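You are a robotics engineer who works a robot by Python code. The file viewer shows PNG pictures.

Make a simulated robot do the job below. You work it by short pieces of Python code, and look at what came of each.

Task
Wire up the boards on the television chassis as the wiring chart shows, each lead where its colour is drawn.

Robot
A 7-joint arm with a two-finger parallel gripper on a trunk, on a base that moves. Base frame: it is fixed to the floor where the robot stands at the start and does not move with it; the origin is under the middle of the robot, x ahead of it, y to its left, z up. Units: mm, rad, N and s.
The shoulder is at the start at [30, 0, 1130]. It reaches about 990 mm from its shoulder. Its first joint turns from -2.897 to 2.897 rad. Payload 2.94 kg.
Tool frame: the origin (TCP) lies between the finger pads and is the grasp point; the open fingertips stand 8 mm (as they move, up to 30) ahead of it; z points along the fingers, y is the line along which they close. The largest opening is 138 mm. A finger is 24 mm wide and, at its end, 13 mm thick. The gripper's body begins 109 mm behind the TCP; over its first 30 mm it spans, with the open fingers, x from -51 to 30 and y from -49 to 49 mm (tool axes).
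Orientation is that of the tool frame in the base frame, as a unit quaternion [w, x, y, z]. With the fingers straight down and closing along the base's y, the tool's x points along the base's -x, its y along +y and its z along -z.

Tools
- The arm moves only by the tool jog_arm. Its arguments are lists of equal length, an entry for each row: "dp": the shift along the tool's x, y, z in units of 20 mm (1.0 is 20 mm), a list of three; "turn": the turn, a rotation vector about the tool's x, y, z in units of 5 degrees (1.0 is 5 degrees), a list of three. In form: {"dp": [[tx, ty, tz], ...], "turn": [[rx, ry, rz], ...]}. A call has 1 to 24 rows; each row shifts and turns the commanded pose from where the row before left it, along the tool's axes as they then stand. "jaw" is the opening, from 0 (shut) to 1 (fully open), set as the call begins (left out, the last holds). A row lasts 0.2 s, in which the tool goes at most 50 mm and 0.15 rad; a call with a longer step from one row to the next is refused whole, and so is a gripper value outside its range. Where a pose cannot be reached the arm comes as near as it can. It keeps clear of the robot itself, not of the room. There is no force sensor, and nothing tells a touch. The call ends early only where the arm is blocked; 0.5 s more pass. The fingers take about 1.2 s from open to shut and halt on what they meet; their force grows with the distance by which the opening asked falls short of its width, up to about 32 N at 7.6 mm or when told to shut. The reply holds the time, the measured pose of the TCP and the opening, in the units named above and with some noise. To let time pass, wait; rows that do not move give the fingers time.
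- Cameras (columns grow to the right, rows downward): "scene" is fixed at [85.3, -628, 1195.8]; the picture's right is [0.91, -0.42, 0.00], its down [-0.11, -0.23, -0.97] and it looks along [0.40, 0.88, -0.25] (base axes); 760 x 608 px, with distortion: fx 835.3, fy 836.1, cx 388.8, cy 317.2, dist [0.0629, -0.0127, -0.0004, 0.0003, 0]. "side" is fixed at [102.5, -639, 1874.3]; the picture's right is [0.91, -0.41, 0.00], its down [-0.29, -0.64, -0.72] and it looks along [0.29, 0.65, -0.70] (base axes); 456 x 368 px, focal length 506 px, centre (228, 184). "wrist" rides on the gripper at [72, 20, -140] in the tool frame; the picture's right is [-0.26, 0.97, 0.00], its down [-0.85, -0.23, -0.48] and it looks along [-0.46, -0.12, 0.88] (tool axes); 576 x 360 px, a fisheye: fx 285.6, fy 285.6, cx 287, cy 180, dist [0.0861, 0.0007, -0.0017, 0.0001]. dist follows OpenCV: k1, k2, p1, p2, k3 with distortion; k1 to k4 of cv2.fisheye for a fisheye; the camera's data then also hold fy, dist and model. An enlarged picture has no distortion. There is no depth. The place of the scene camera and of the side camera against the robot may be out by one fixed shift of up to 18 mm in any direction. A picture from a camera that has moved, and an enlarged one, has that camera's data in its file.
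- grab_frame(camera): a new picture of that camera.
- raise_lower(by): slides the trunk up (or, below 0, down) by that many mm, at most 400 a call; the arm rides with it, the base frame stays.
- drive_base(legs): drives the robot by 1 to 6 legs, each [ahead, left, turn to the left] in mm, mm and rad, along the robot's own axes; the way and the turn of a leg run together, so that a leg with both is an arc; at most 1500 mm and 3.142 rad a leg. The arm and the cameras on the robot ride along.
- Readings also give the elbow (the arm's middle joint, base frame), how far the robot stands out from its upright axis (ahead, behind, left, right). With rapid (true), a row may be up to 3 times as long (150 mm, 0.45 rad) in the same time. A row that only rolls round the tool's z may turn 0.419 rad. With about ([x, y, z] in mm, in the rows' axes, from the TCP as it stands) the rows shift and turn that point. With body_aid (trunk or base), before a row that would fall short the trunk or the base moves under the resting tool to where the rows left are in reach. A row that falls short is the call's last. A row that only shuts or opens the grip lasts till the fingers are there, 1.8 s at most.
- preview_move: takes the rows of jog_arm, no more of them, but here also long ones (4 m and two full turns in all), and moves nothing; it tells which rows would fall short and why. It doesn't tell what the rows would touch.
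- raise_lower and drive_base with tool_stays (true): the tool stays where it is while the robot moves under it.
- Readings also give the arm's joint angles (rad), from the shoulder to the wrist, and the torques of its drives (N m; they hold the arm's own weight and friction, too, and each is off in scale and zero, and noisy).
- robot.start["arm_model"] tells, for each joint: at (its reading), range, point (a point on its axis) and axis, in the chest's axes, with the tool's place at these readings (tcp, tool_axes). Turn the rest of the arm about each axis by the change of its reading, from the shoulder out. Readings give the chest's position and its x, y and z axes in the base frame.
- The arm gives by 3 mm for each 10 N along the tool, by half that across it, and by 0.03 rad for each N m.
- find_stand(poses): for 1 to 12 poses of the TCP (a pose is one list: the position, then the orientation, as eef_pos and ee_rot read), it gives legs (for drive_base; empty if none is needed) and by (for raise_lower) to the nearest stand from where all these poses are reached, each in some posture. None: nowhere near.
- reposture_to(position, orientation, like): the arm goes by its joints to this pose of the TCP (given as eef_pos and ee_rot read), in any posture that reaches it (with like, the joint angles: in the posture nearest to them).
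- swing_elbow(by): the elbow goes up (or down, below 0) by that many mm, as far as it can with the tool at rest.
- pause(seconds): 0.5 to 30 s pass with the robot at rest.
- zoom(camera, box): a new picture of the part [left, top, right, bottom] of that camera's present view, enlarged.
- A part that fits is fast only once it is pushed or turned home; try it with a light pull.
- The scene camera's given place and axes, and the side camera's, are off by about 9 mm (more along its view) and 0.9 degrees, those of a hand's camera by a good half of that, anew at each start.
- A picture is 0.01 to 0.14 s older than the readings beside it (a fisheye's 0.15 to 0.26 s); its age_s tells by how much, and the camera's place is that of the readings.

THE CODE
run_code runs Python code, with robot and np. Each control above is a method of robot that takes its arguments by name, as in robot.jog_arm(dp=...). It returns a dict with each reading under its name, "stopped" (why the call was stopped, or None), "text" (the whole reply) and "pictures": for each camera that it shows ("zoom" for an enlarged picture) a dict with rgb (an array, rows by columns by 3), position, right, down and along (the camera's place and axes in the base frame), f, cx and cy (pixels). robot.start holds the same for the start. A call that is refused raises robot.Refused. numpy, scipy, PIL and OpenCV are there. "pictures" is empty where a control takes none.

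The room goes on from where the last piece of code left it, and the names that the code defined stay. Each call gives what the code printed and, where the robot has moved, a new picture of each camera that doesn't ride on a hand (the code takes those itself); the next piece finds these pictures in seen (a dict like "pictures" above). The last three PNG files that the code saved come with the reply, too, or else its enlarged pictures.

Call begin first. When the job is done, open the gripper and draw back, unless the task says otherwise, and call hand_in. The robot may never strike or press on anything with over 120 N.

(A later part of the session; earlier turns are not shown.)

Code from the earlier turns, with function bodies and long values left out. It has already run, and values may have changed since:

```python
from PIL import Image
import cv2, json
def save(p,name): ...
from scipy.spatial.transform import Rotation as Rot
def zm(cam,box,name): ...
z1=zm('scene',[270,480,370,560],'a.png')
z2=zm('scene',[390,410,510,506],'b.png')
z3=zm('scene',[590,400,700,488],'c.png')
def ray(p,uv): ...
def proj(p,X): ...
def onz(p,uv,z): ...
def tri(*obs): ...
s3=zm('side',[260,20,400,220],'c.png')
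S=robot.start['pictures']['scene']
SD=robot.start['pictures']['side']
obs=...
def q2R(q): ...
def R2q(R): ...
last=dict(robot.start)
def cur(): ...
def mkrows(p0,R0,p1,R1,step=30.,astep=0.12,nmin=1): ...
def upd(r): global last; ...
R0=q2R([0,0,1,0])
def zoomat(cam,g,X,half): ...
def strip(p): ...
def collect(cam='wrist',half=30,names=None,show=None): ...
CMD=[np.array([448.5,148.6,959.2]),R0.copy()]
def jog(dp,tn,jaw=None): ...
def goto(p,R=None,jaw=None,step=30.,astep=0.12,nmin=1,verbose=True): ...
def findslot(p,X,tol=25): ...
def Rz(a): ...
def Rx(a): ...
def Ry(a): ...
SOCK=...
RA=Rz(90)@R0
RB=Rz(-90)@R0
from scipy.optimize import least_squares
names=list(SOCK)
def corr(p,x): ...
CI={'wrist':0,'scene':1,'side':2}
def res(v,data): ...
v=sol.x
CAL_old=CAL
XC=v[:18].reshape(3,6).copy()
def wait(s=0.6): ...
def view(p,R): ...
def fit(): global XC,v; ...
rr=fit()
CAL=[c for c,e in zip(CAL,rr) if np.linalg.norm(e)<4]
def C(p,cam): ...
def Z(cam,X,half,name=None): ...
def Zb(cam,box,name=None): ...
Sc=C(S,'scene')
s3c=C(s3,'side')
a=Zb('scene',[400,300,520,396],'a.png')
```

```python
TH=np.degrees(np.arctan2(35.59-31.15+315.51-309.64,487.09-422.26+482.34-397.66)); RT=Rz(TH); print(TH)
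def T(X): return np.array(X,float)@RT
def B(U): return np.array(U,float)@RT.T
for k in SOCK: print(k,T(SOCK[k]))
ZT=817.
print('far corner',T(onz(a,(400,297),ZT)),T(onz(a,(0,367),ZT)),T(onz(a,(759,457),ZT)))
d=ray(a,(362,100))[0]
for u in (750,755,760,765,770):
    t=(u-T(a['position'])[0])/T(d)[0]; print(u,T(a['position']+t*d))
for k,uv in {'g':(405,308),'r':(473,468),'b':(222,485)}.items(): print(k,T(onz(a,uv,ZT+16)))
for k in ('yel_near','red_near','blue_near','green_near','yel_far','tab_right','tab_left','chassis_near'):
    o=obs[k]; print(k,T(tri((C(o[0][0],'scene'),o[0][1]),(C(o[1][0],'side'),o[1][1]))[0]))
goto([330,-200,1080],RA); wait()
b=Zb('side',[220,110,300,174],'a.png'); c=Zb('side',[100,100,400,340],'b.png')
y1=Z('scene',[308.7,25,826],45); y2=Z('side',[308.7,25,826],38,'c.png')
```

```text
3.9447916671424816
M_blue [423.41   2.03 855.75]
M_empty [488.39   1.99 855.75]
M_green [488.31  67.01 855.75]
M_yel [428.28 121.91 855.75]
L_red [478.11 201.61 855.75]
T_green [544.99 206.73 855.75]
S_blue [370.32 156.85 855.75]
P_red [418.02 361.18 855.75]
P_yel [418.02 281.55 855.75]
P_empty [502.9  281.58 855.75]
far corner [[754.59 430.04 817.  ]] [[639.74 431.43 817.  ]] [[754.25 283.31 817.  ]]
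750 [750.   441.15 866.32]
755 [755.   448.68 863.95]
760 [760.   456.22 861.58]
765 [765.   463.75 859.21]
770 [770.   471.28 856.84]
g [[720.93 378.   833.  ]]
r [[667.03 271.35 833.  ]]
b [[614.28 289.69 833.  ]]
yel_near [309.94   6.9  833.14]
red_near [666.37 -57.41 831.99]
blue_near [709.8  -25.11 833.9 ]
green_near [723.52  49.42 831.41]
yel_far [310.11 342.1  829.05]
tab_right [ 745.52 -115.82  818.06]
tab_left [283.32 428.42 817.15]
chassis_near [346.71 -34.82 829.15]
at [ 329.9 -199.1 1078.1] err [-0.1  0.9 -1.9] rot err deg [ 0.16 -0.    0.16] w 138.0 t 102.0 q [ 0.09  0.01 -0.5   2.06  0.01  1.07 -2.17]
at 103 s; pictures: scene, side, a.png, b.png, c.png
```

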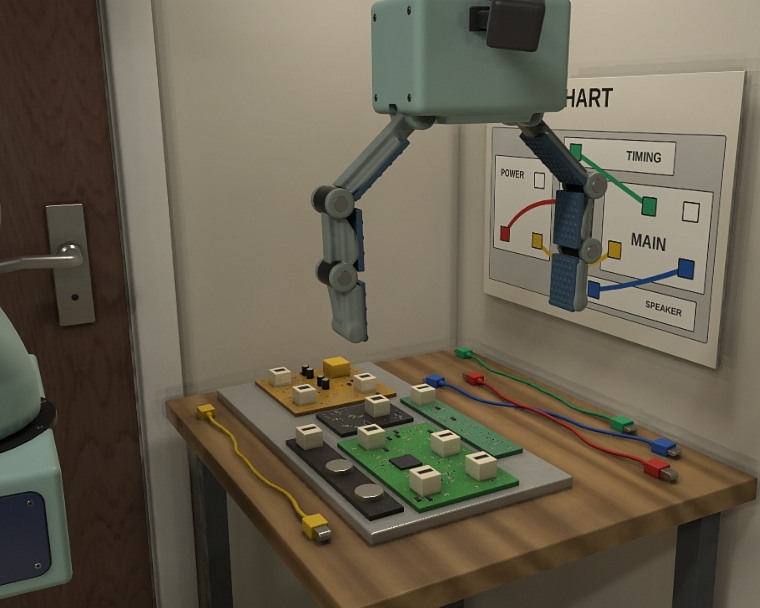

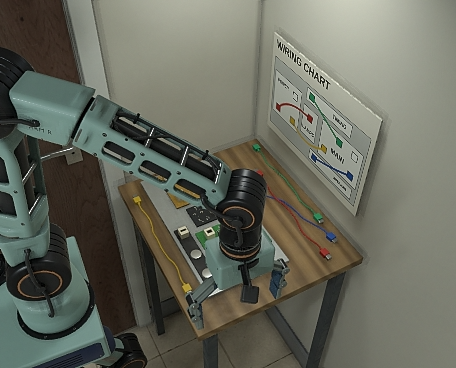

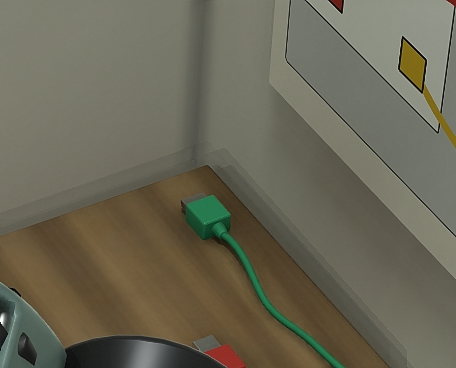

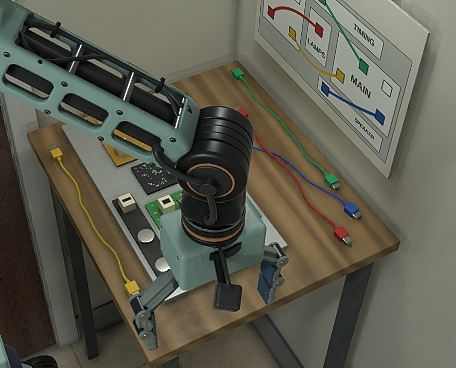

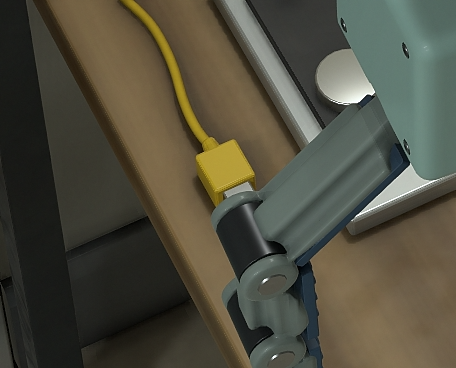

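```python
goto([430,0,1000],RT@RA,jaw=20/138)
goto([430,0,960],RT@R0); wait(1)
p,R=cur(); print(last['grip_width'])
tip=p+R@[0,0,15]
f1=Z('scene',tip,64,'a.png'); f2=Z('side',tip,38,'b.png'); 
g=C(robot.grab_frame(camera='wrist')['pictures']['wrist'],'wrist'); f3=Z('wrist',tip,60,'c.png')
```

```text
at [427.5  -0.9 999. ] err [-2.5 -0.9 -1. ] rot err deg [0.08 0.08 0.19] w 20.4 t 104.6 q [-0.27  0.22 -0.3   2.07  0.09  0.86 -1.73]
at [431.2  -1.3 957.3] err [ 1.2 -1.3 -2.7] rot err deg [0.45 0.13 0.07] w 20.4 t 107.8 q [-0.48  0.34 -0.56  2.1   0.27  0.77 -0.32]
20.4
at 109 s; pictures: scene, side, a.png, b.png, c.png
```

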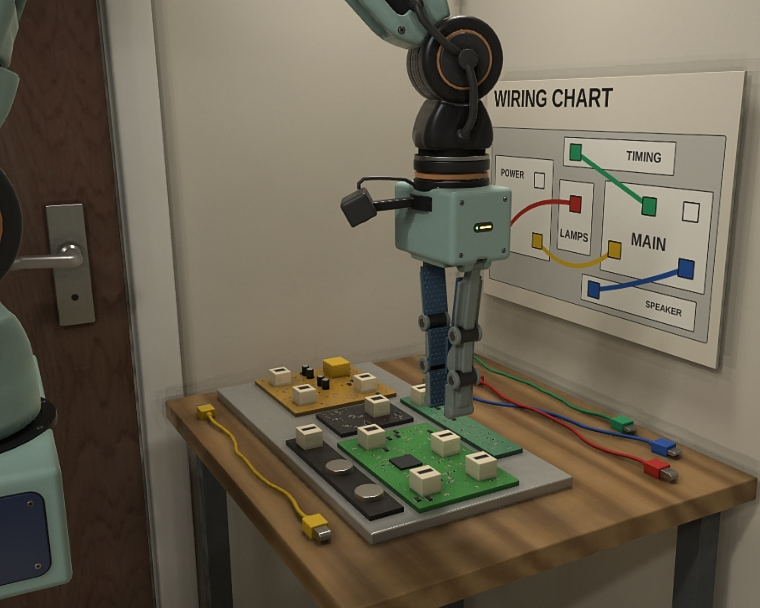

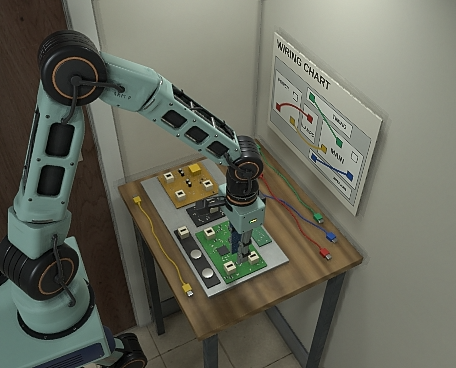

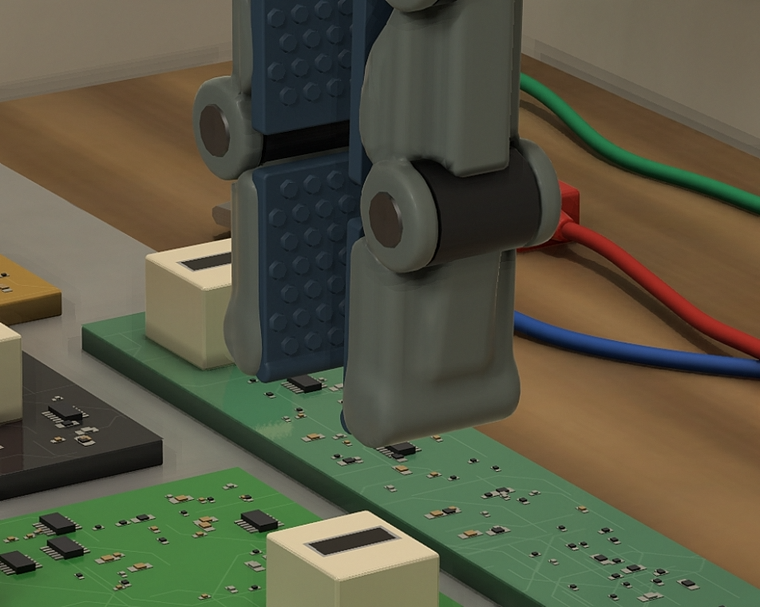

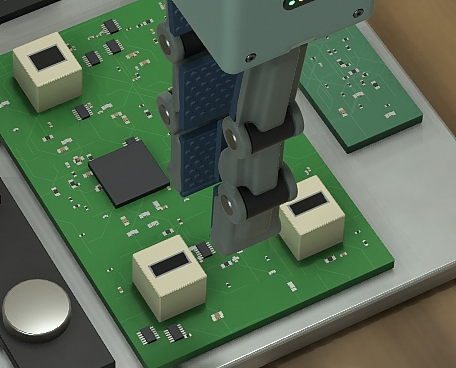

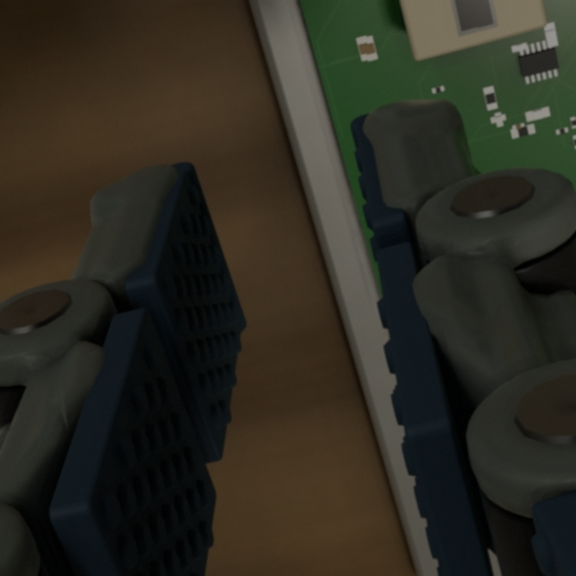

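```python
def tool(X,pose=None):
    p,R=pose or cur(); return (np.array(X)-p)@R
for nm_,o in {'pad+ tip x+':((f1,(262,381)),(f2,(182,195))),'pad+ top x+':((f1,(259,168)),(f2,(181,133))),'pin-':((f1,(385,219)),(f2,(226,205))),'pin+':((f1,(213,131)),(f2,(164,115)))}.items():
    X,e=tri(*o); print(nm_,tool(X),e)
def onplane(p,uv,P0,n):
    d=ray(p,uv); t=((P0-p['position'])@n)/(d@n); return p['position']+d*t[:,None]
p,R=cur()
print('wrist pad-',tool(onplane(f3,[(191,166),(246,326),(152,282),(220,457)],p+R@[0,-10.2,0],R[:,1])))
print('scene pad+',tool(onplane(f1,[(262,381),(259,168)],p+R@[0,10.2,0],R[:,1])))
print('pins',tool(tri((f1,(385,219)),(f3,(33,311)))[0]),tri((f1,(385,219)),(f3,(33,311)))[1],tool(tri((f1,(213,131)),(f3,(492,195)))[0]),tri((f1,(213,131)),(f3,(492,195)))[1])
z2c=C(z2,'scene'); z1c=C(z1,'scene'); z3c=C(z3,'scene')
print('M_blue top',T(onz(z2c,[(121,375),(243,346),(326,402),(204,440)],855.75)))
print('slot',T(onz(z2c,[(167,389),(258,368),(275,382),(186,407)],855.75)))
def vert(p,top,bot,z):
    X=onz(p,top,z)[0]; n=p['along']*[1,1,0]; return onplane(p,bot,X,n)[0]
print('sock bottom',T(vert(z2c,(204,440),(204,546),855.75)))
print('yel',T(onz(z1c,[(244,287),(376,253),(444,318),(310,357)],833.5)),T(vert(z1c,(310,357),(312,450),833.5)))
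print('blade top',T(onz(z1c,[(333,368),(422,345),(461,381),(371,406)],830.5)))
print('red',T(onz(z3c,[(371,422),(454,399),(553,441),(470,469)],833.5)),T(vert(z3c,(470,469),(470,547),833.5)))
print('blade top',T(onz(z3c,[(488,480),(546,462),(602,488),(547,507)],830.5)))
print('blue',T(onz(z3c,[(423,282),(493,260),(594,296),(528,323)],833.5)),T(vert(z3c,(528,323),(527,396),833.5)))
print('blade top',T(onz(z3c,[(536,344),(594,323),(628,338),(574,358)],828.5)))
```

```text
pad+ tip x+ [12.7  13.09 29.46] [0.2, 0.2]
pad+ top x+ [11.45 16.9  -3.76] [0.1, 0.1]
pin- [ 14.49 -23.05  -8.28] [0.0, 0.0]
pin+ [14.87 24.55 -8.06] [0.1, 0.1]
wrist pad- [[ 11.34 -10.2   33.88]
 [-13.53 -10.2   35.41]
 [ 14.02 -10.2   -5.29]
 [ -9.35 -10.2   -3.21]]
scene pad+ [[14.73 10.2  28.08]
 [15.52 10.2  -6.43]]
pins [ 14.59 -22.38  -7.82] [0.5, 0.5] [15.24 24.78 -7.92] [0.4, 0.4]
M_blue top [[412.53  13.68 855.75]
 [433.93  13.13 855.75]
 [434.33 -10.02 855.75]
 [411.87 -11.8  855.75]]
slot [[416.05   5.92 855.75]
 [431.78   5.26 855.75]
 [431.4   -0.24 855.75]
 [415.32  -0.87 855.75]]
sock bottom [411.84 -11.79 838.57]
yel [[301.34  16.22 833.5 ]
 [318.51  15.99 833.5 ]
 [318.86  -2.71 833.5 ]
 [301.35  -3.27 833.5 ]] [301.17  -3.18 821.41]
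blade top [[304.75  -1.95 830.5 ]
 [316.11  -2.24 830.5 ]
 [316.48 -12.3  830.5 ]
 [304.96 -12.31 830.5 ]]
red [[655.87 -49.84 833.5 ]
 [672.73 -50.12 833.5 ]
 [674.15 -68.39 833.5 ]
 [656.26 -69.19 833.5 ]] [657.03 -69.61 820.94]
blade top [[660.7  -68.73 830.5 ]
 [672.78 -68.59 830.5 ]
 [673.04 -79.15 830.5 ]
 [661.19 -79.69 830.5 ]]
blue [[701.84 -15.41 833.5 ]
 [718.03 -14.64 833.5 ]
 [720.79 -33.06 833.5 ]
 [703.9  -35.36 833.5 ]] [704.54 -35.72 821.13]
blade top [[707.78 -33.81 828.5 ]
 [721.81 -32.6  828.5 ]
 [721.91 -39.44 828.5 ]
 [708.79 -40.63 828.5 ]]
at 109 s; pictures: none, as the robot has not moved
```

```python
from scipy.spatial import ConvexHull
from scipy.ndimage import map_coordinates
def sph(n=60):
    i=np.arange(n)+.5; ph=np.arccos(1-2*i/n); t=np.pi*(1+5**.5)*i
    return np.r_[np.c_[np.cos(t)*np.sin(ph),np.sin(t)*np.sin(ph),np.cos(ph)],np.eye(3),-np.eye(3)]
SP=sph(120); SG=np.array([[i,j,k] for i in(-1,1) for j in(-1,1) for k in(-1,1)],float)
# plug frame: x = blade direction, y = width, z = thickness
DIM=dict(L=20.,W=18.,H=13.,r=1.3)
BL={'red':dict(w=12,t=8,l=12,c=2,ct=2,cw=0.),'yel':dict(w=12,t=8,l=12,c=2,ct=2,cw=0.),'blue':dict(w=14,t=4.5,l=10,c=2,ct=1.5,cw=0.),'green':dict(w=14,t=4.5,l=10,c=2,ct=1.5,cw=0.)}
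def bodypts(D=None):
    D=D or DIM; h=np.array([D['L'],D['W'],D['H']])/2-D['r']
    return ((SG*h)[:,None,:]+D['r']*SP[None]).reshape(-1,3)
def bladepts(b,D=None):
    D=D or DIM; x0=D['L']/2; o=[]
    for x,w,t in ((x0,b['w'],b['t']),(x0+b['l']-b['c'],b['w'],b['t']),(x0+b['l'],b['w']-2*b['cw'],b['t']-2*b['ct'])):
        o+=[[x,sy*w/2,sz*t/2] for sy,sz in((-1,-1),(1,-1),(1,1),(-1,1))]
    return np.array(o)
def chroma(rgb,col):
    f=rgb.astype(np.float32); r,g,b=f[...,0],f[...,1],f[...,2]; s=r+g+b+12
    if col=='red': x=((r-g)/s-0.26)/0.10
    elif col=='yel': x=((g-b)/s-0.235)/0.06
    elif col=='blue': x=((b-r)/s-0.12)/0.15
    else: x=((g-r)/s-0.15)/0.12
    return np.clip(x*.5+.5,0,1)
def hullsamples(p,Pw,step=4):
    uv=proj(p,Pw); hv=ConvexHull(uv).vertices; out=[]
    for i,j in zip(hv,np.roll(hv,-1)):
        d=uv[j]-uv[i]; L=np.linalg.norm(d)
        if L<step*1.5: continue
        n=np.array([d[1],-d[0]])/L
        for t in np.linspace(0.08,0.92,max(2,int(L/step))): out.append((i,j,t,n[0],n[1]))
    return np.array(out),uv
def edgesearch(img,pts,nrm,k,mode):
    s=np.arange(-k,k+.01,0.5); xy=pts[:,None,:]+s[None,:,None]*nrm[:,None,:]
    H,W=img.shape[:2]; ins=(xy[...,0].min(1)>0)&(xy[...,0].max(1)<W-1)&(xy[...,1].min(1)>0)&(xy[...,1].max(1)<H-1)
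    if mode=='mask':
        pr=map_coordinates(img,[xy[...,1],xy[...,0]],order=1,mode='nearest'); cr=(pr[:,:-1]>=.5)&(pr[:,1:]<.5)
        cost=np.where(cr,np.abs(s[:-1]+.25)[None],1e3); j=cost.argmin(1); ok=cr.any(1)&ins; ii=np.arange(len(j))
        fr=(pr[ii,j]-.5)/np.maximum(pr[ii,j]-pr[ii,j+1],1e-6)
        return s[j]+.5*np.clip(fr,0,1),ok
    pr=np.stack([map_coordinates(img[...,c],[xy[...,1],xy[...,0]],order=1,mode='nearest') for c in range(3)],-1)
    g=np.linalg.norm(pr[:,2:]-pr[:,:-2],axis=2); j=(g*np.exp(-.5*(s[1:-1]/k)**2)).argmax(1)
    return s[1:-1][j],(g.max(1)>3.5)&ins&(j>0)&(j<len(s)-3)
def inhull(uv,q,m=0):
    h=ConvexHull(uv); return (q@h.equations[:,:2].T+h.equations[:,2]).max(1)<m
def fitmodel(views,col,fn,x0,ks=(6,3,1.5,1,0.8),blade=True,prior=None,occ=None,quiet=False):
    # fn(x)-> (P,R,D,b)
    x=np.array(x0,float)
    pre=[(cv2.GaussianBlur(chroma(p['rgb'],col),(0,0),0.7),cv2.GaussianBlur(p['rgb'].astype(np.float32),(0,0),1.0)) for p in views]
    for it,kmm in enumerate(ks):
        P,R,D,b=fn(x); M=[]
        for p,(ch,im) in zip(views,pre):
            s=p['f']/np.linalg.norm(P-p['position'])
            bw=bodypts(D)@R.T+P; hs,uvb=hullsamples(p,bw,max(3,s*.6))
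            i,j=hs[:,0].astype(int),hs[:,1].astype(int); t=hs[:,2:3]; q=uvb[i]*(1-t)+uvb[j]*t; n=hs[:,3:]
            o,ok=edgesearch(ch,q,n,max(2,kmm*s),'mask')
            lw=bladepts(b,D)@R.T+P; uvl=proj(p,lw); front=(p['position']-P-R[:,0]*D['L']/2)@R[:,0]>0
            if front: ok&=~inhull(uvl,q,1.0*s)
            else: ok&=~inhull(proj(p,(SG*[5,3.2,3.2]+[-D['L']/2-5,0,0])@R.T+P),q,0.5*s)
            oc=[proj(p,O) for O in (occ or [])]
            for O in oc: ok&=~inhull(O,q,0.8*s)
            M.append((p,s,0,i[ok],j[ok],t[ok],n[ok],(q+o[:,None]*n)[ok]))
            if blade and kmm<=1.6:
                hs,uvl=hullsamples(p,lw,max(3,s*.4)); i,j=hs[:,0].astype(int),hs[:,1].astype(int); t=hs[:,2:3]; q=uvl[i]*(1-t)+uvl[j]*t; n=hs[:,3:]
                o,ok=edgesearch(im,q,n,max(2,kmm*s),'grad')
                if not front: ok&=~inhull(uvb,q,1.0*s)
                for O in oc: ok&=~inhull(O,q,0.8*s)
                M.append((p,s,1,i[ok],j[ok],t[ok],n[ok],(q+o[:,None]*n)[ok]))
        def rs(x):
            P,R,D,b=fn(x); G=[bodypts(D)@R.T+P,bladepts(b,D)@R.T+P]; out=[]
            for p,s,w,i,j,t,n,q in M:
                if len(i): out.append(((proj(p,G[w][i]*(1-t)+G[w][j]*t)-q)*n).sum(1)/s)
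            if prior is not None: out.append((x-np.array(x0))/np.array(prior))
            return np.concatenate(out)
        sol=least_squares(rs,x,loss='cauchy',f_scale=max(.15,kmm/5)); x=sol.x
    if not quiet: print('fit',x,'n',[len(m[3]) for m in M],'med',round(float(np.median(abs(sol.fun))),3))
    return x
def line(im,a,b,c): cv2.line(im,tuple((np.clip(a,-9999,9999)*16).astype(int).tolist()),tuple((np.clip(b,-9999,9999)*16).astype(int).tolist()),c,1,cv2.LINE_AA,4)
def poly(im,uv,c):
    for a_,b_ in zip(uv,np.roll(uv,-1,0)): line(im,a_,b_,c)
def drawplug(im,p,P,R,D,b,c=(0,255,255)):
    uv=proj(p,bodypts(D)@R.T+P); poly(im,uv[ConvexHull(uv).vertices],c)
    uv=proj(p,bladepts(b,D)@R.T+P); poly(im,uv[ConvexHull(uv).vertices],(255,0,255)); poly(im,uv[8:],(255,0,255))
def crop(im,p,X,mm,size=450):
    uv=proj(p,X)[0]; s=p['f']/np.linalg.norm(np.array(X)-p['position']); k=size/(2*mm*s)
    q=dict(p); q['f']=p['f']*k; q['cx']=(p['cx']-uv[0])*k+size/2; q['cy']=(p['cy']-uv[1])*k+size/2
    M=np.array([[k,0,size/2-uv[0]*k],[0,k,size/2-uv[1]*k]])
    o=cv2.warpAffine(im,M,(size,size),flags=cv2.INTER_CUBIC)
    if p.get('cam')=='wrist': o=(255*(o/255.)**0.7).astype(np.uint8)
    return o,q
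def showfit(views,m,name,mm=28,size=450,extra=None):
    ims=[]
    for p in views:
        im,q=crop(p['rgb'],p,m[0]+m[1][:,0]*4,mm,size); drawplug(im,q,*m)
        if extra: extra(im,q)
        ims.append(im)
    o=np.hstack(ims)
    if name: Image.fromarray(o).save(name)
    return o
goto(B([560,-40,1000]),RT@R0); goto(B([600,-40,930]),RT@Rz(45)@R0,jaw=70/138); wait(1)
Xr=B([665,-59,827]); Xb=B([711,-25,827])
vr=[Z('scene',Xr,60),Z('side',Xr,38),Z('wrist',Xr,40)]; vb=[Z('scene',Xb,60),Z('side',Xb,38),Z('wrist',Xb,40)]
for vs,X,col,nme in((vr,Xr,'red','a.png'),(vb,Xb,'blue','b.png')):
    fn=lambda x:(x[:3],Rz(x[3]),DIM,BL[col]); x=fitmodel(vs,col,fn,[*X,-90+TH],blade=False); showfit(vs,fn(x),nme)
```

```text
at [ 561.5   -4.4 1000.2] err [ 0.07 -3.02  0.2 ] rot err deg [0.44 0.47 0.18] w 20.4 t 110.2 q [-0.34  0.59 -0.5   1.56  0.32  1.08 -0.31]
at [602.2   1.2 927.6] err [ 0.87 -0.17 -2.4 ] rot err deg [ 0.05 -0.1   0.09] w 69.4 t 112.0 q [-0.19  0.75 -0.29  1.46  0.24  0.97 -1.02]
fit [669.46 -11.64 825.86 -84.47] n [89, 37, 19] med 0.059
fit [711.65  25.84 826.7  -77.16] n [85, 8, 81] med 0.153
at 113 s; pictures: scene, side, a.png, b.png
```

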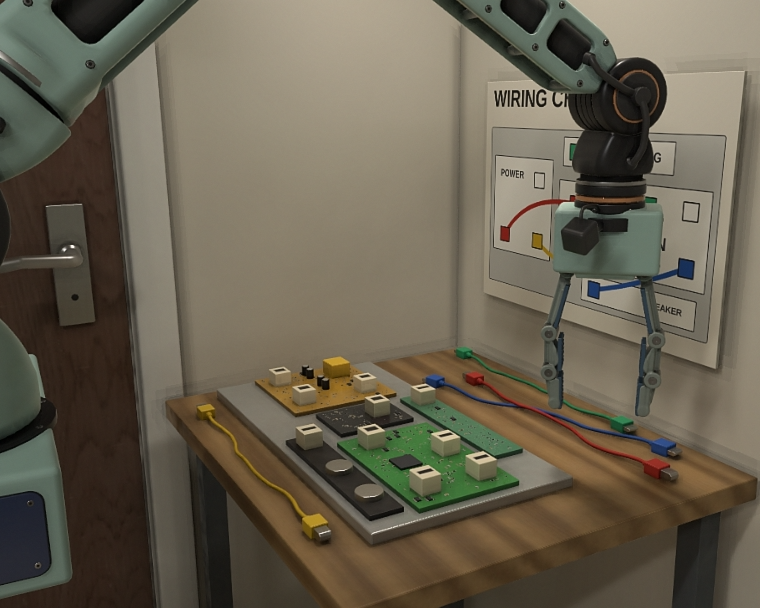

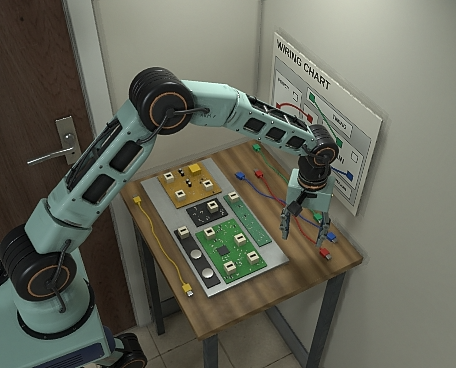

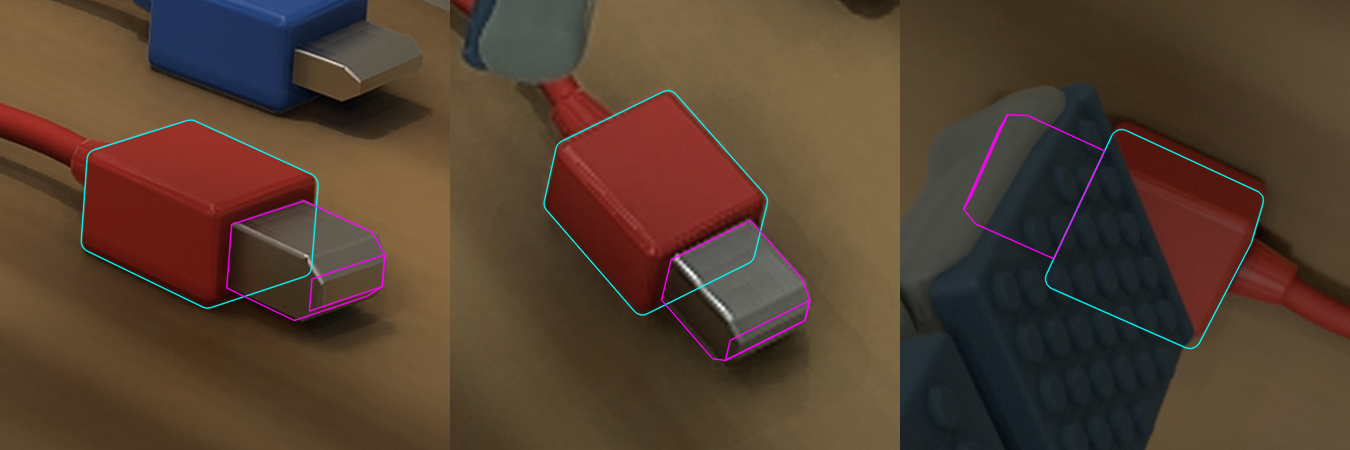

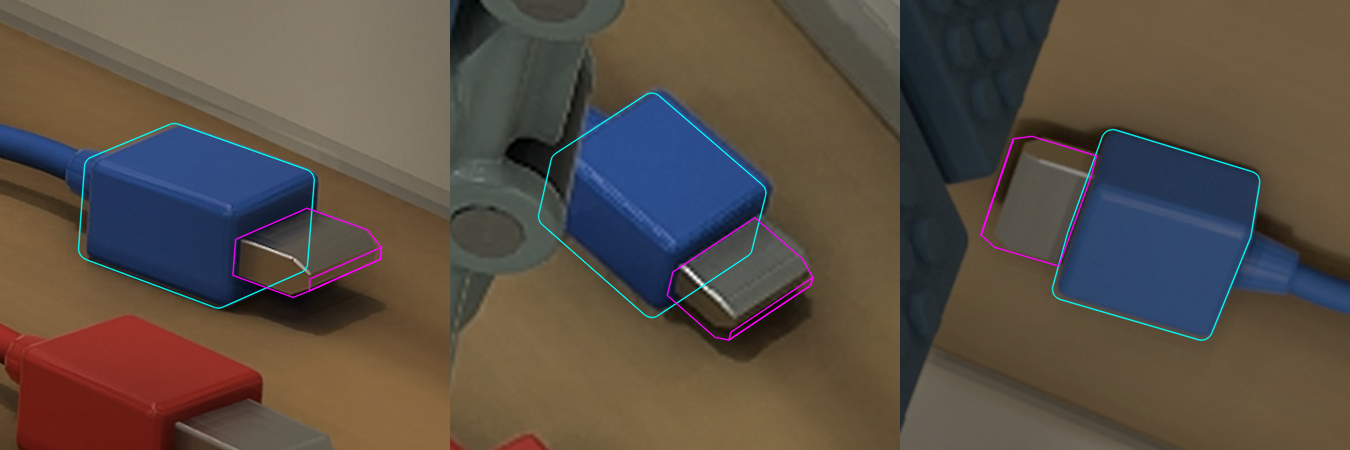

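```python
fn=lambda x:(x[:3],Rz(x[3]),dict(L=x[4],W=x[5],H=x[6],r=1.3),dict(w=x[7],t=x[8],l=x[9],c=x[10],ct=x[11],cw=0))
x=fitmodel(vr[:2],'red',fn,[669.46,-11.64,825.86,-84.47,20,18,13,12,8,12,2,2],ks=(1,.8,.6,.5),prior=[20]*3+[20]+[3]*8); showfit(vr[:2],fn(x),'a.png',mm=22,size=600)
fn2=lambda x:(x[:3],Rz(x[3]),DIM,BL['blue'])
x=fitmodel(vb[2:],'blue',fn2,[711.65,25.84,826.7,-77],blade=False,prior=[10,10,10,20]); o1=showfit(vb[2:],fn2(x),None,mm=22,size=600)
x=fitmodel(vb[:1],'blue',fn2,[711.65,25.84,826,-77],blade=False,prior=[10,10,.01,20]); o2=showfit(vb[:1],fn2(x),None,mm=22,size=600)
Image.fromarray(np.hstack([o1,o2])).save('b.png')
AM=robot.start['arm_model']
def fk(q,chest=None):
    chest=np.array(last['chest position']) if chest is None else chest
    Rc=np.eye(3); tc=np.zeros(3); pts=[]; ax=[]
    for i in range(7):
        P=np.array(AM['point'][i]); A=np.array(AM['axis'][i]); A=A/np.linalg.norm(A)
        pts.append(Rc@P+tc+chest); ax.append(Rc@A)
        Ri=Rot.from_rotvec(A*(q[i]-AM['at'][i])).as_matrix()
        tc=Rc@(P-Ri@P)+tc; Rc=Rc@Ri
    return Rc@np.array(AM['tcp'])+tc+chest,Rc@np.array(AM['tool_axes']).T,np.array(pts),np.array(ax)
pp,RR,pts,ax=fk(last['joint angles']); print(pp,cur()[0],np.degrees(Rot.from_matrix(RR@cur()[1].T).as_rotvec()),pts,last['elbow'])
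```

```text
fit [669.29 -11.63 825.95 -83.45  19.73  17.68  13.05  11.55   8.02  12.55   1.66   1.89] n [87, 102, 37, 38] med 0.029
fit [715.4   27.53 821.14 -77.05] n [81] med 0.01
fit [713.34  26.33 826.   -77.28] n [96] med 0.135
[601.96   0.63 926.91] [602.2   1.3 927.4] [ 0.13 -0.05  0.01] [[  29.9    -1.3   989.4 ]
 [  29.9    -1.3  1129.4 ]
 [ 102.25   13.03 1208.24]
 [ 296.58   41.28 1369.96]
 [ 407.53   31.61 1333.76]
 [ 601.04    0.28 1198.91]
 [ 601.27    0.38 1128.91]] [296.2, 42.8, 1368.6]
at 113 s; pictures: a.png, b.png
```

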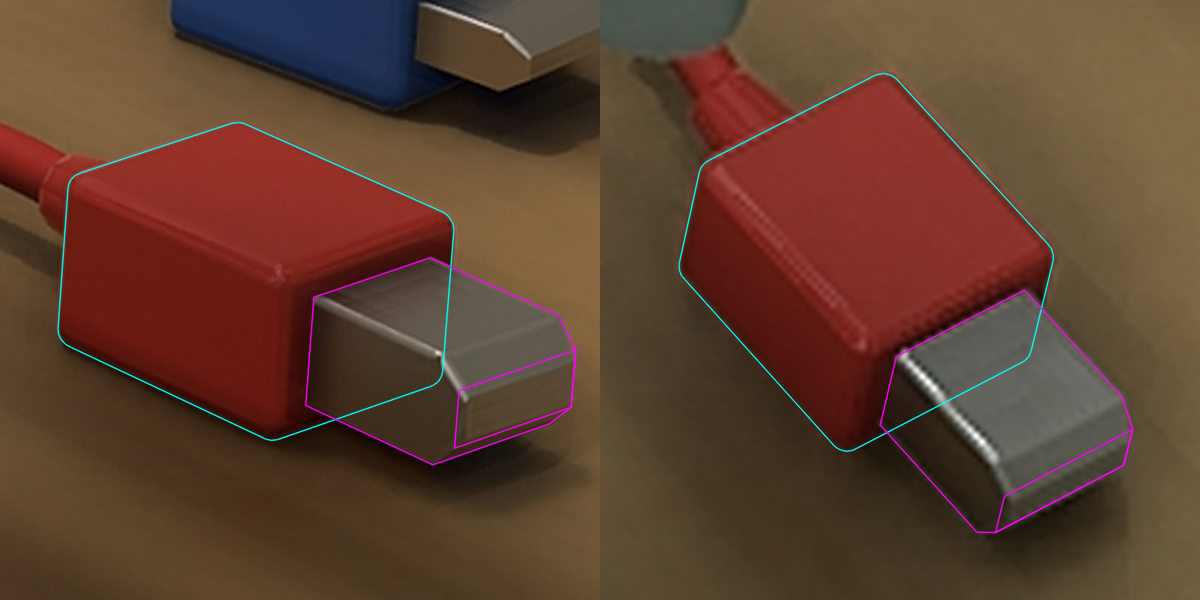

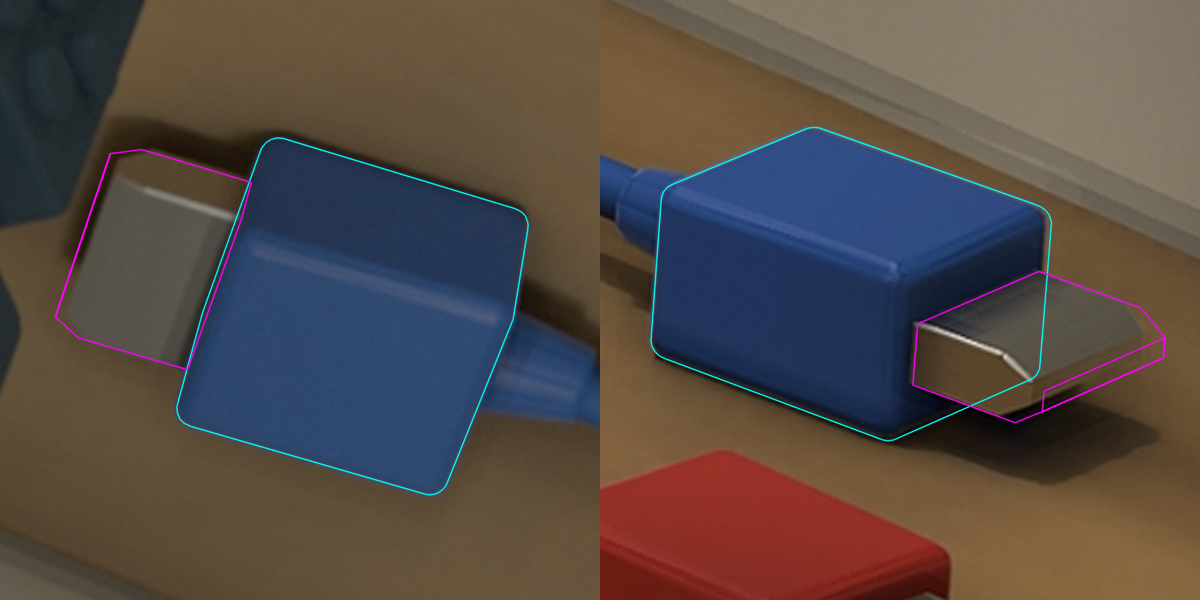

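```python
DIM=dict(L=19.9,W=17.9,H=13.,r=1.3)
for k in('red','yel'): BL[k]=dict(w=11.6,t=8,l=12.5,c=2,ct=2,cw=0.)
for k in('blue','green'): BL[k]=dict(w=14,t=4.5,l=9.5,c=2,ct=1.7,cw=0.)
ZT=819.5; TIP=29.5
def box(x,y,z): return np.array([[a,b,c] for a in x for b in y for c in z],float)
def parts(w):
    h=w/2
    return dict(tip=box([-12.5,12.5],[-h-15,h+15],[TIP,0]),kn=np.r_[box([-15,15],[-h-24,h+24],[1,-17]),box([-15,15],[-h-26,h+26],[-45,-62])],
      body=box([-51,30],[-49,49],[-109,-185]),cam=box([52,95],[0,42],[-120,-165]),wrist=box([-45,45],[-45,45],[-200,-240]))
def clear(p,R,w=30):
    o={}
    for k,P in parts(w).items():
        U=T(P@R.T+p); o[k]=(round(min(np.where(U[:,2]>905,750,755)-U[:,0])),round(445-U[:,1].max()),round(U[:,2].min()-ZT))
    U=T(p+R@[0,0,-272]); o['drum']=(round(750-U[0]-65),round(445-U[1]-65),round(U[2]-65-ZT)); return o
def graspR(Rp,al=45):
    a,n=Rp[:,0],Rp[:,2]; s,c=np.sin(np.radians(al)),np.cos(np.radians(al))
    z=s*a-c*n; x=c*a+s*n; return np.c_[x,np.cross(z,x),z]
def grasp(P,Rp,al=45,F=(0.5,2.8)):
    R=graspR(Rp,al); return P+F[0]*Rp[:,0]+F[1]*Rp[:,2]-TIP*R[:,2],R
def preview(*poses):
    p0,R0_=CMD; dp=[];tn=[]
    for p,R in poses:
        n=max(1,24//len(poses)); d,t=mkrows(p0,R0_,np.array(p,float),R,1e9,1e9,min(n,6)); dp+=d; tn+=t; p0,R0_=np.array(p,float),R
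    print(robot.preview_move(dp=dp,turn=tn)['text'])
PP=np.array([669.3,-11.6,826.]); Rp=Rz(-84)
pg,Rg=grasp(PP,Rp); print(pg,clear(pg,Rg))
up=np.array([0,0,1.])
preview((B([600,-40,950]),RT@RA),(pg+50*up,Rg),(pg,Rg))
```

```text
[667.17   8.65 849.66] {'tip': (58, 472, 0), 'kn': (49, 426, 19), 'body': (37, 314, 71), 'cam': (84, 402, 152), 'wrist': (43, 279, 140), 'drum': (26, 225, 157)}
every row is in reach
at 113 s; pictures: scene, side
```

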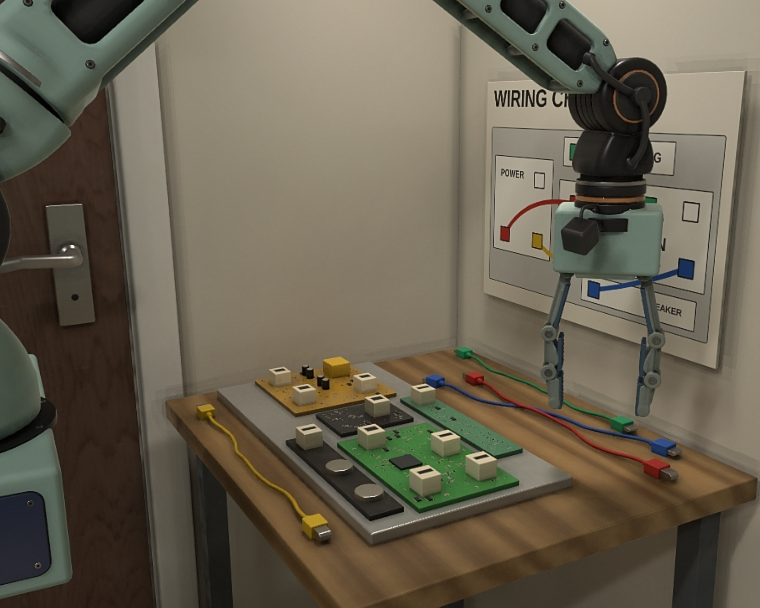

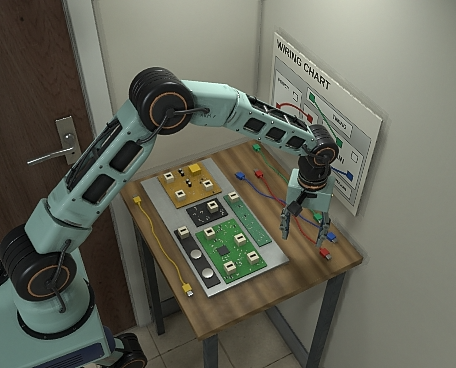

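```python
def drawfing(im,q,pose=None,w=None):
    p,R=pose or cur(); w=last['grip_width'] if w is None else w
    for sg in(-1,1):
        poly(im,proj(q,np.array([[-12,sg*w/2,TIP],[12,sg*w/2,TIP],[12,sg*w/2,-4],[-12,sg*w/2,-4]])@R.T+p),(255,255,0))
        for sx in(-1,1):
            c=proj(q,p+R@[sx*14.7,sg*(w/2+13.6),-8.1])[0]; line(im,c-[4,0],c+[4,0],(0,255,0)); line(im,c-[0,4],c+[0,4],(0,255,0))
def views(X,cams=('scene','side','wrist')):
    o=[Z(c,X,{'scene':62,'side':38,'wrist':55}[c]) for c in cams]; return [p for p in o if p is not None]
goto(B([590,-40,940]),RT@RA,jaw=32/138); goto(pg+[-40,0,60],Rg); goto(pg+25*up,Rg); wait(1)
vs=views(PP+15*up)
showfit(vs,(PP,Rp,DIM,BL['red']),'a.png',mm=55,size=520,extra=drawfing)
```

```text
at [591.6   1.5 936.7] err [ 0.25  0.82 -3.3 ] rot err deg [ 0.09 -0.24 -0.13] w 31.4 t 114.8 q [-0.09  0.7  -0.13  1.5   0.1   0.95 -1.71]
at [627.8   9.3 907.3] err [ 0.63  0.65 -2.36] rot err deg [ 0.2 -0.1  0.1] w 31.4 t 116.7 q [-0.61  1.05 -0.48  1.27 -0.39  1.09 -1.14]
at [667.5   8.3 871.5] err [ 0.33 -0.35 -3.16] rot err deg [ 0.22  0.02 -0.04] w 31.4 t 117.5 q [-0.53  1.21 -0.45  1.03 -0.37  1.15 -1.17]
at 118 s; pictures: scene, side, a.png
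```

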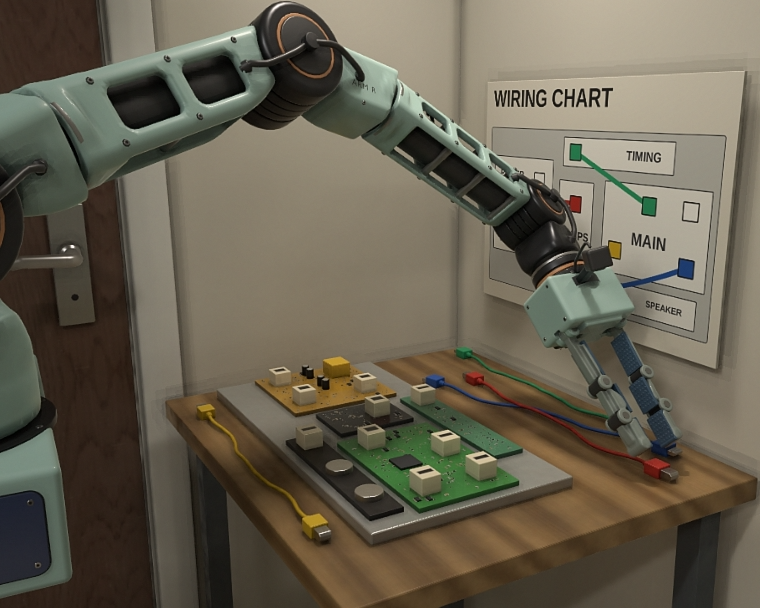

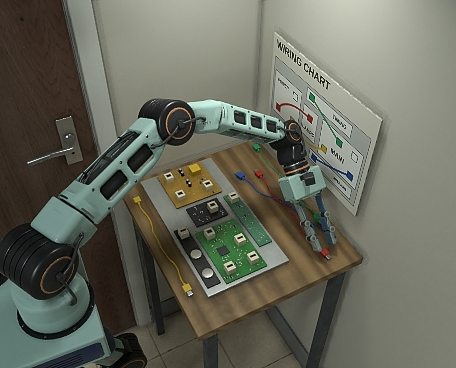

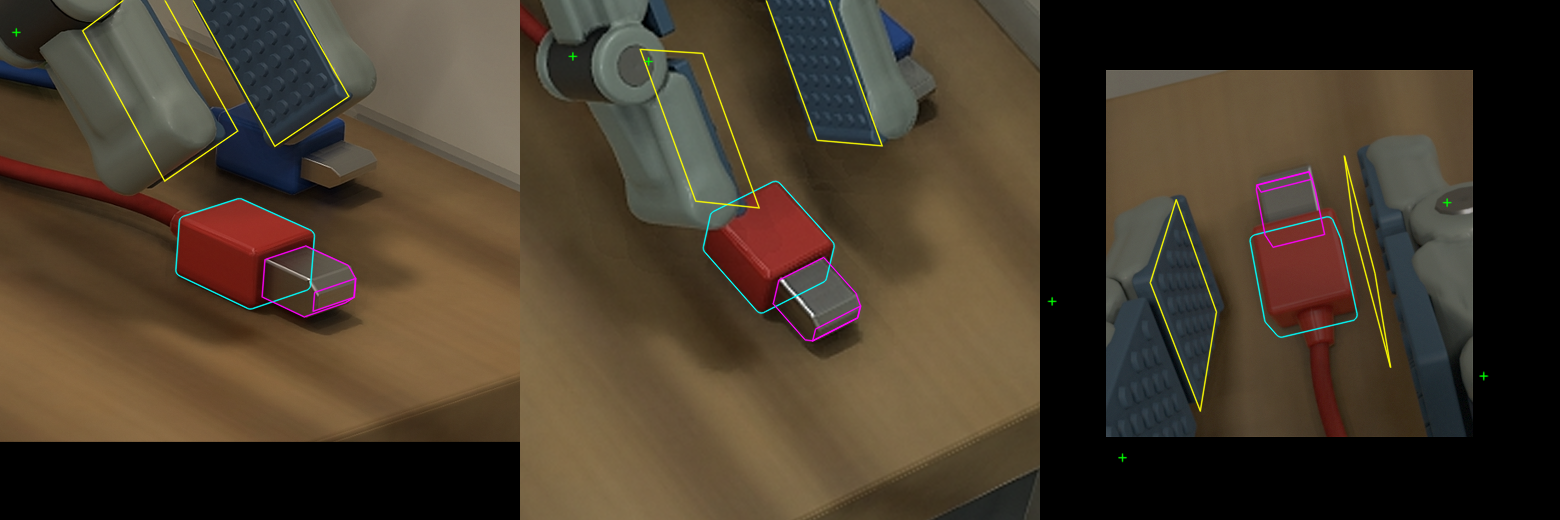

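```python
BIAS=np.zeros(3)
def servo(p,R=None,tol=0.7,n=6,gain=0.6,step=15,jaw=None,verbose=True,settle=0.5):
    global BIAS
    p=np.array(p,float); R=CMD[1] if R is None else R
    for i in range(n):
        r=goto(p-BIAS+np.random.randn(3)*0.03,R,step=step,verbose=False,jaw=jaw)
        if r.get('bad'): break
        wait(settle); e=cur()[0]-p
        if np.all(abs(e)<=tol): break
        BIAS=BIAS+gain*e/(1+.3*i)
    if verbose: print('servo',i+1,'at',cur()[0],'err',cur()[0]-p,'rot',np.degrees(Rot.from_matrix(cur()[1]@R.T).as_rotvec()),'bias',BIAS,'w',last['grip_width'],'tq',np.array(last['joint torques']))
BIAS=cur()[0]-CMD[0]; print(BIAS)
pg2=pg+0.7*Rp[:,0]+[0.8,0,0]
servo(pg2+8*up,Rg,tol=1)
servo(pg2+0.7*up,Rg,tol=0.7)
vs=views(PP)
showfit(vs,(PP,Rp,DIM,BL['red']),'a.png',mm=35,size=520,extra=drawfing)
```

```text
[ 0.33 -0.05 -3.06]
servo 5 at [668.6   7.7 857.1] err [ 0.55 -0.25 -0.56] rot [0.3  0.02 0.14] bias [ 0.29  0.2  -1.77] w 31.4 tq [  0.27 -14.91  -3.38  -7.45  -1.05   0.34   0.08]
servo 3 at [667.9   8.5 850.3] err [-0.15  0.55 -0.06] rot [0.3  0.02 0.14] bias [ 0.41 -0.78 -1.8 ] w 31.4 tq [  0.45 -14.92  -3.39  -7.32  -1.04   0.34   0.1 ]
at 126 s; pictures: scene, side, a.png
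```

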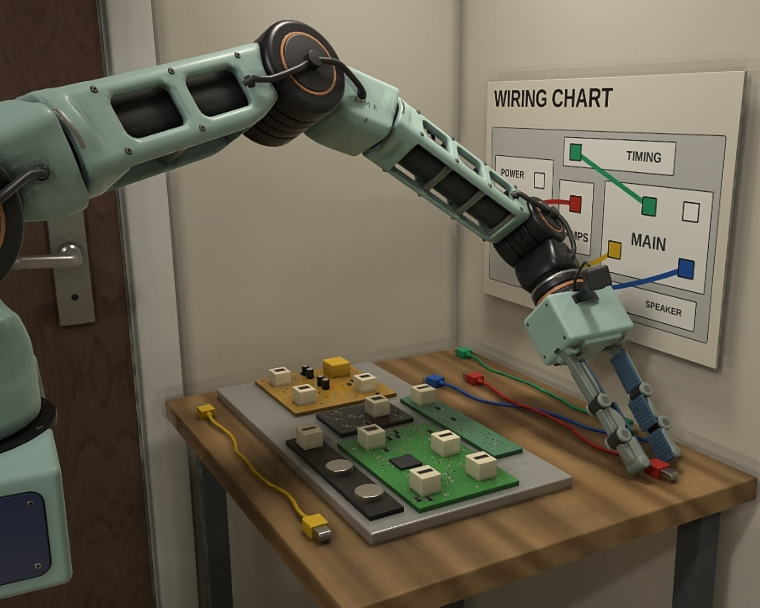

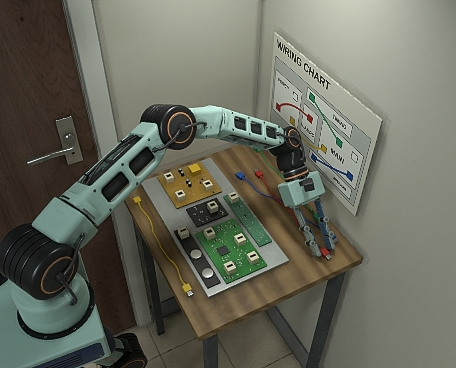

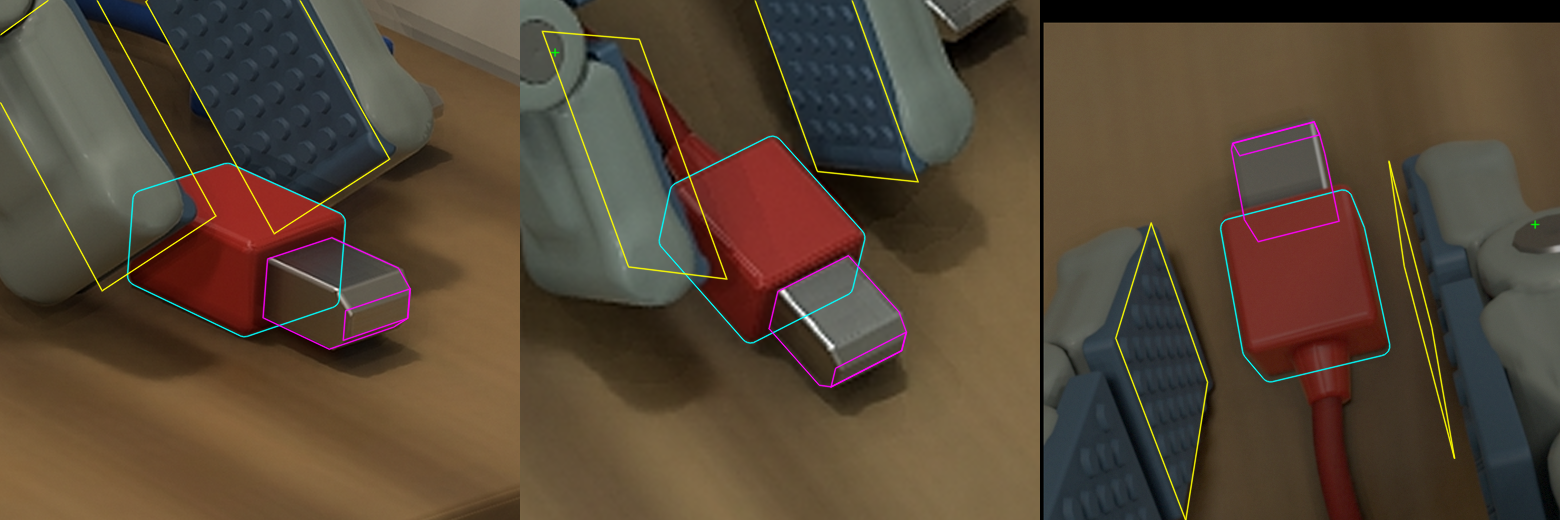

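```python
servo(pg2+[0.5,0,-0.5],Rg,tol=0.6)
def grip(mm):
    r=jog([[0,0,0]],[[0,0,0]],jaw=mm/138); wait(0.7); print('grip',last['grip_width'],cur()[0]); return r
grip(22); grip(0)
vs=views(PP)
showfit(vs,(PP,Rp,DIM,BL['red']),'a.png',mm=35,size=520,extra=drawfing)
print(last['joint torques'])
```

```text
servo 2 at [668.6   8.3 849.7] err [0.05 0.35 0.54] rot [ 0.23 -0.06  0.17] bias [-0.16 -0.33 -1.05] w 31.4 tq [  0.15 -13.69  -2.8   -6.75  -0.7    0.18   0.12]
grip 21.7 [668.7   8.5 849.3]
grip 18.3 [669.4   8.8 849.9]
[0.66, -14.02, -3.29, -6.41, -0.83, 0.1, 0.08]
at 131 s; pictures: scene, side, a.png
```

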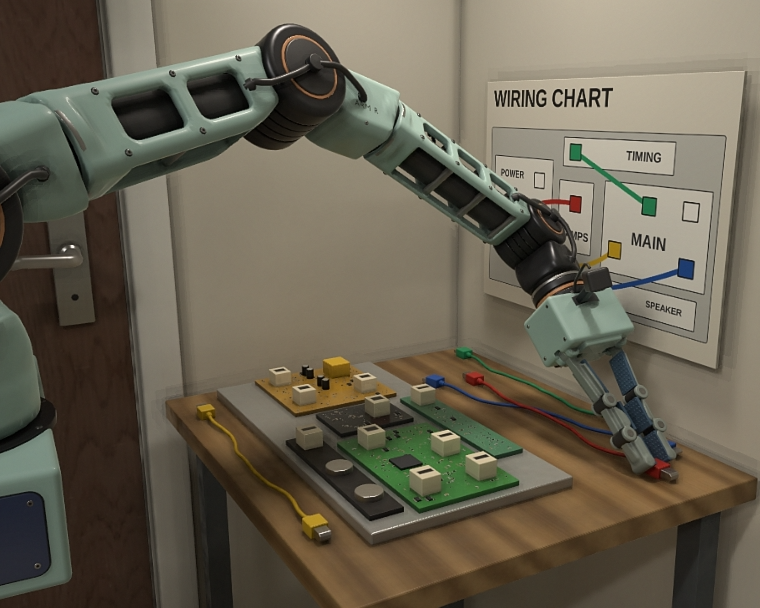

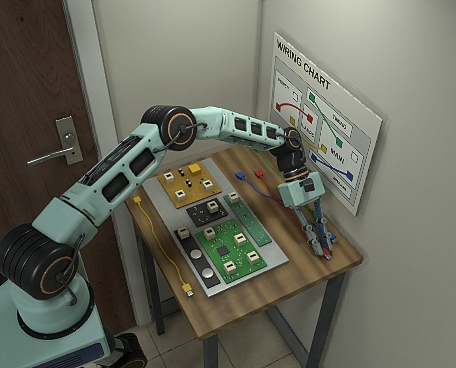

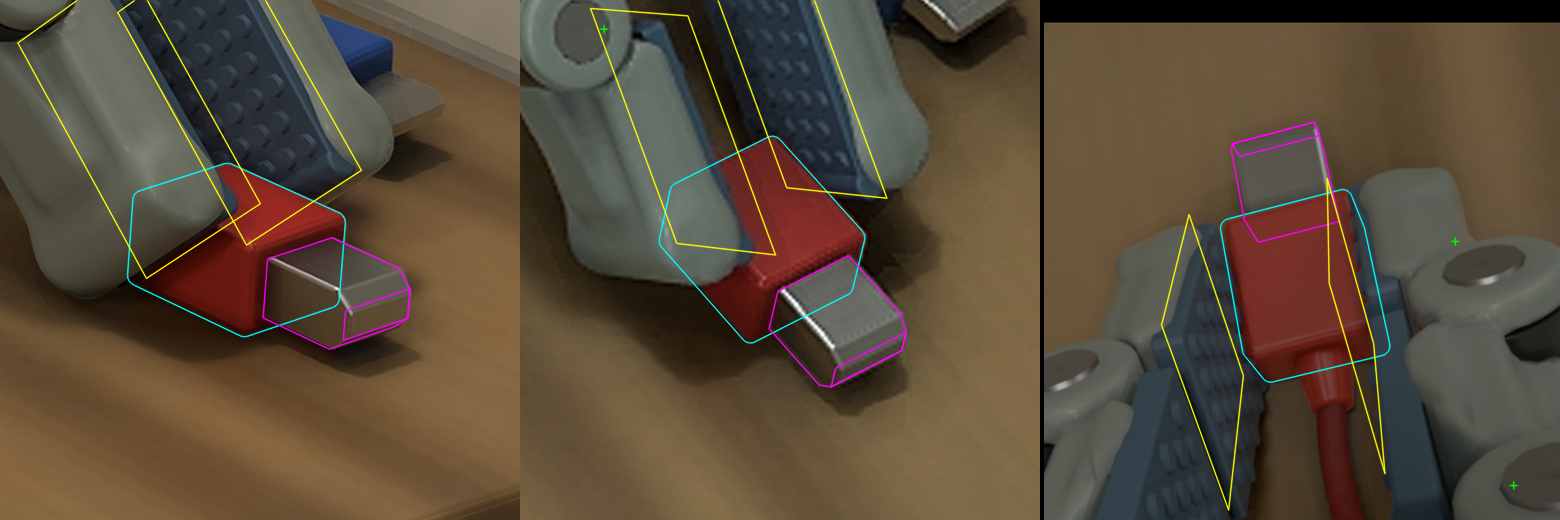

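```python
p,R=cur(); HP=(PP-p)@R; HR=R.T@Rp; print(HP)
goto(CMD[0]+[0,2,15],step=8); goto(CMD[0]+[-20,25,55],step=15); wait(1)
def held(pose=None):
    p,R=pose or cur(); return p+R@HP,R@HR
vs=views(held()[0])
showfit(vs,(*held(),DIM,BL['red']),'a.png',mm=35,size=520,extra=drawfing); print(last['grip_width'])
```

```text
[-2.45  2.33 31.24]
at [668.6  10.5 861.7] err [-0.12  0.25 -3.51] rot err deg [ 0.21  0.17 -0.1 ] w 18.3 t 131.8 q [-0.53  1.24 -0.47  1.01 -0.35  1.15 -1.17]
at [650.2  34.7 920. ] err [ 1.48 -0.55 -0.21] rot err deg [ 0.12 -0.03  0.07] w 18.3 t 133.3 q [-0.6   1.1  -0.47  1.1  -0.36  1.2  -1.18]
18.3
at 134 s; pictures: scene, side, a.png
```

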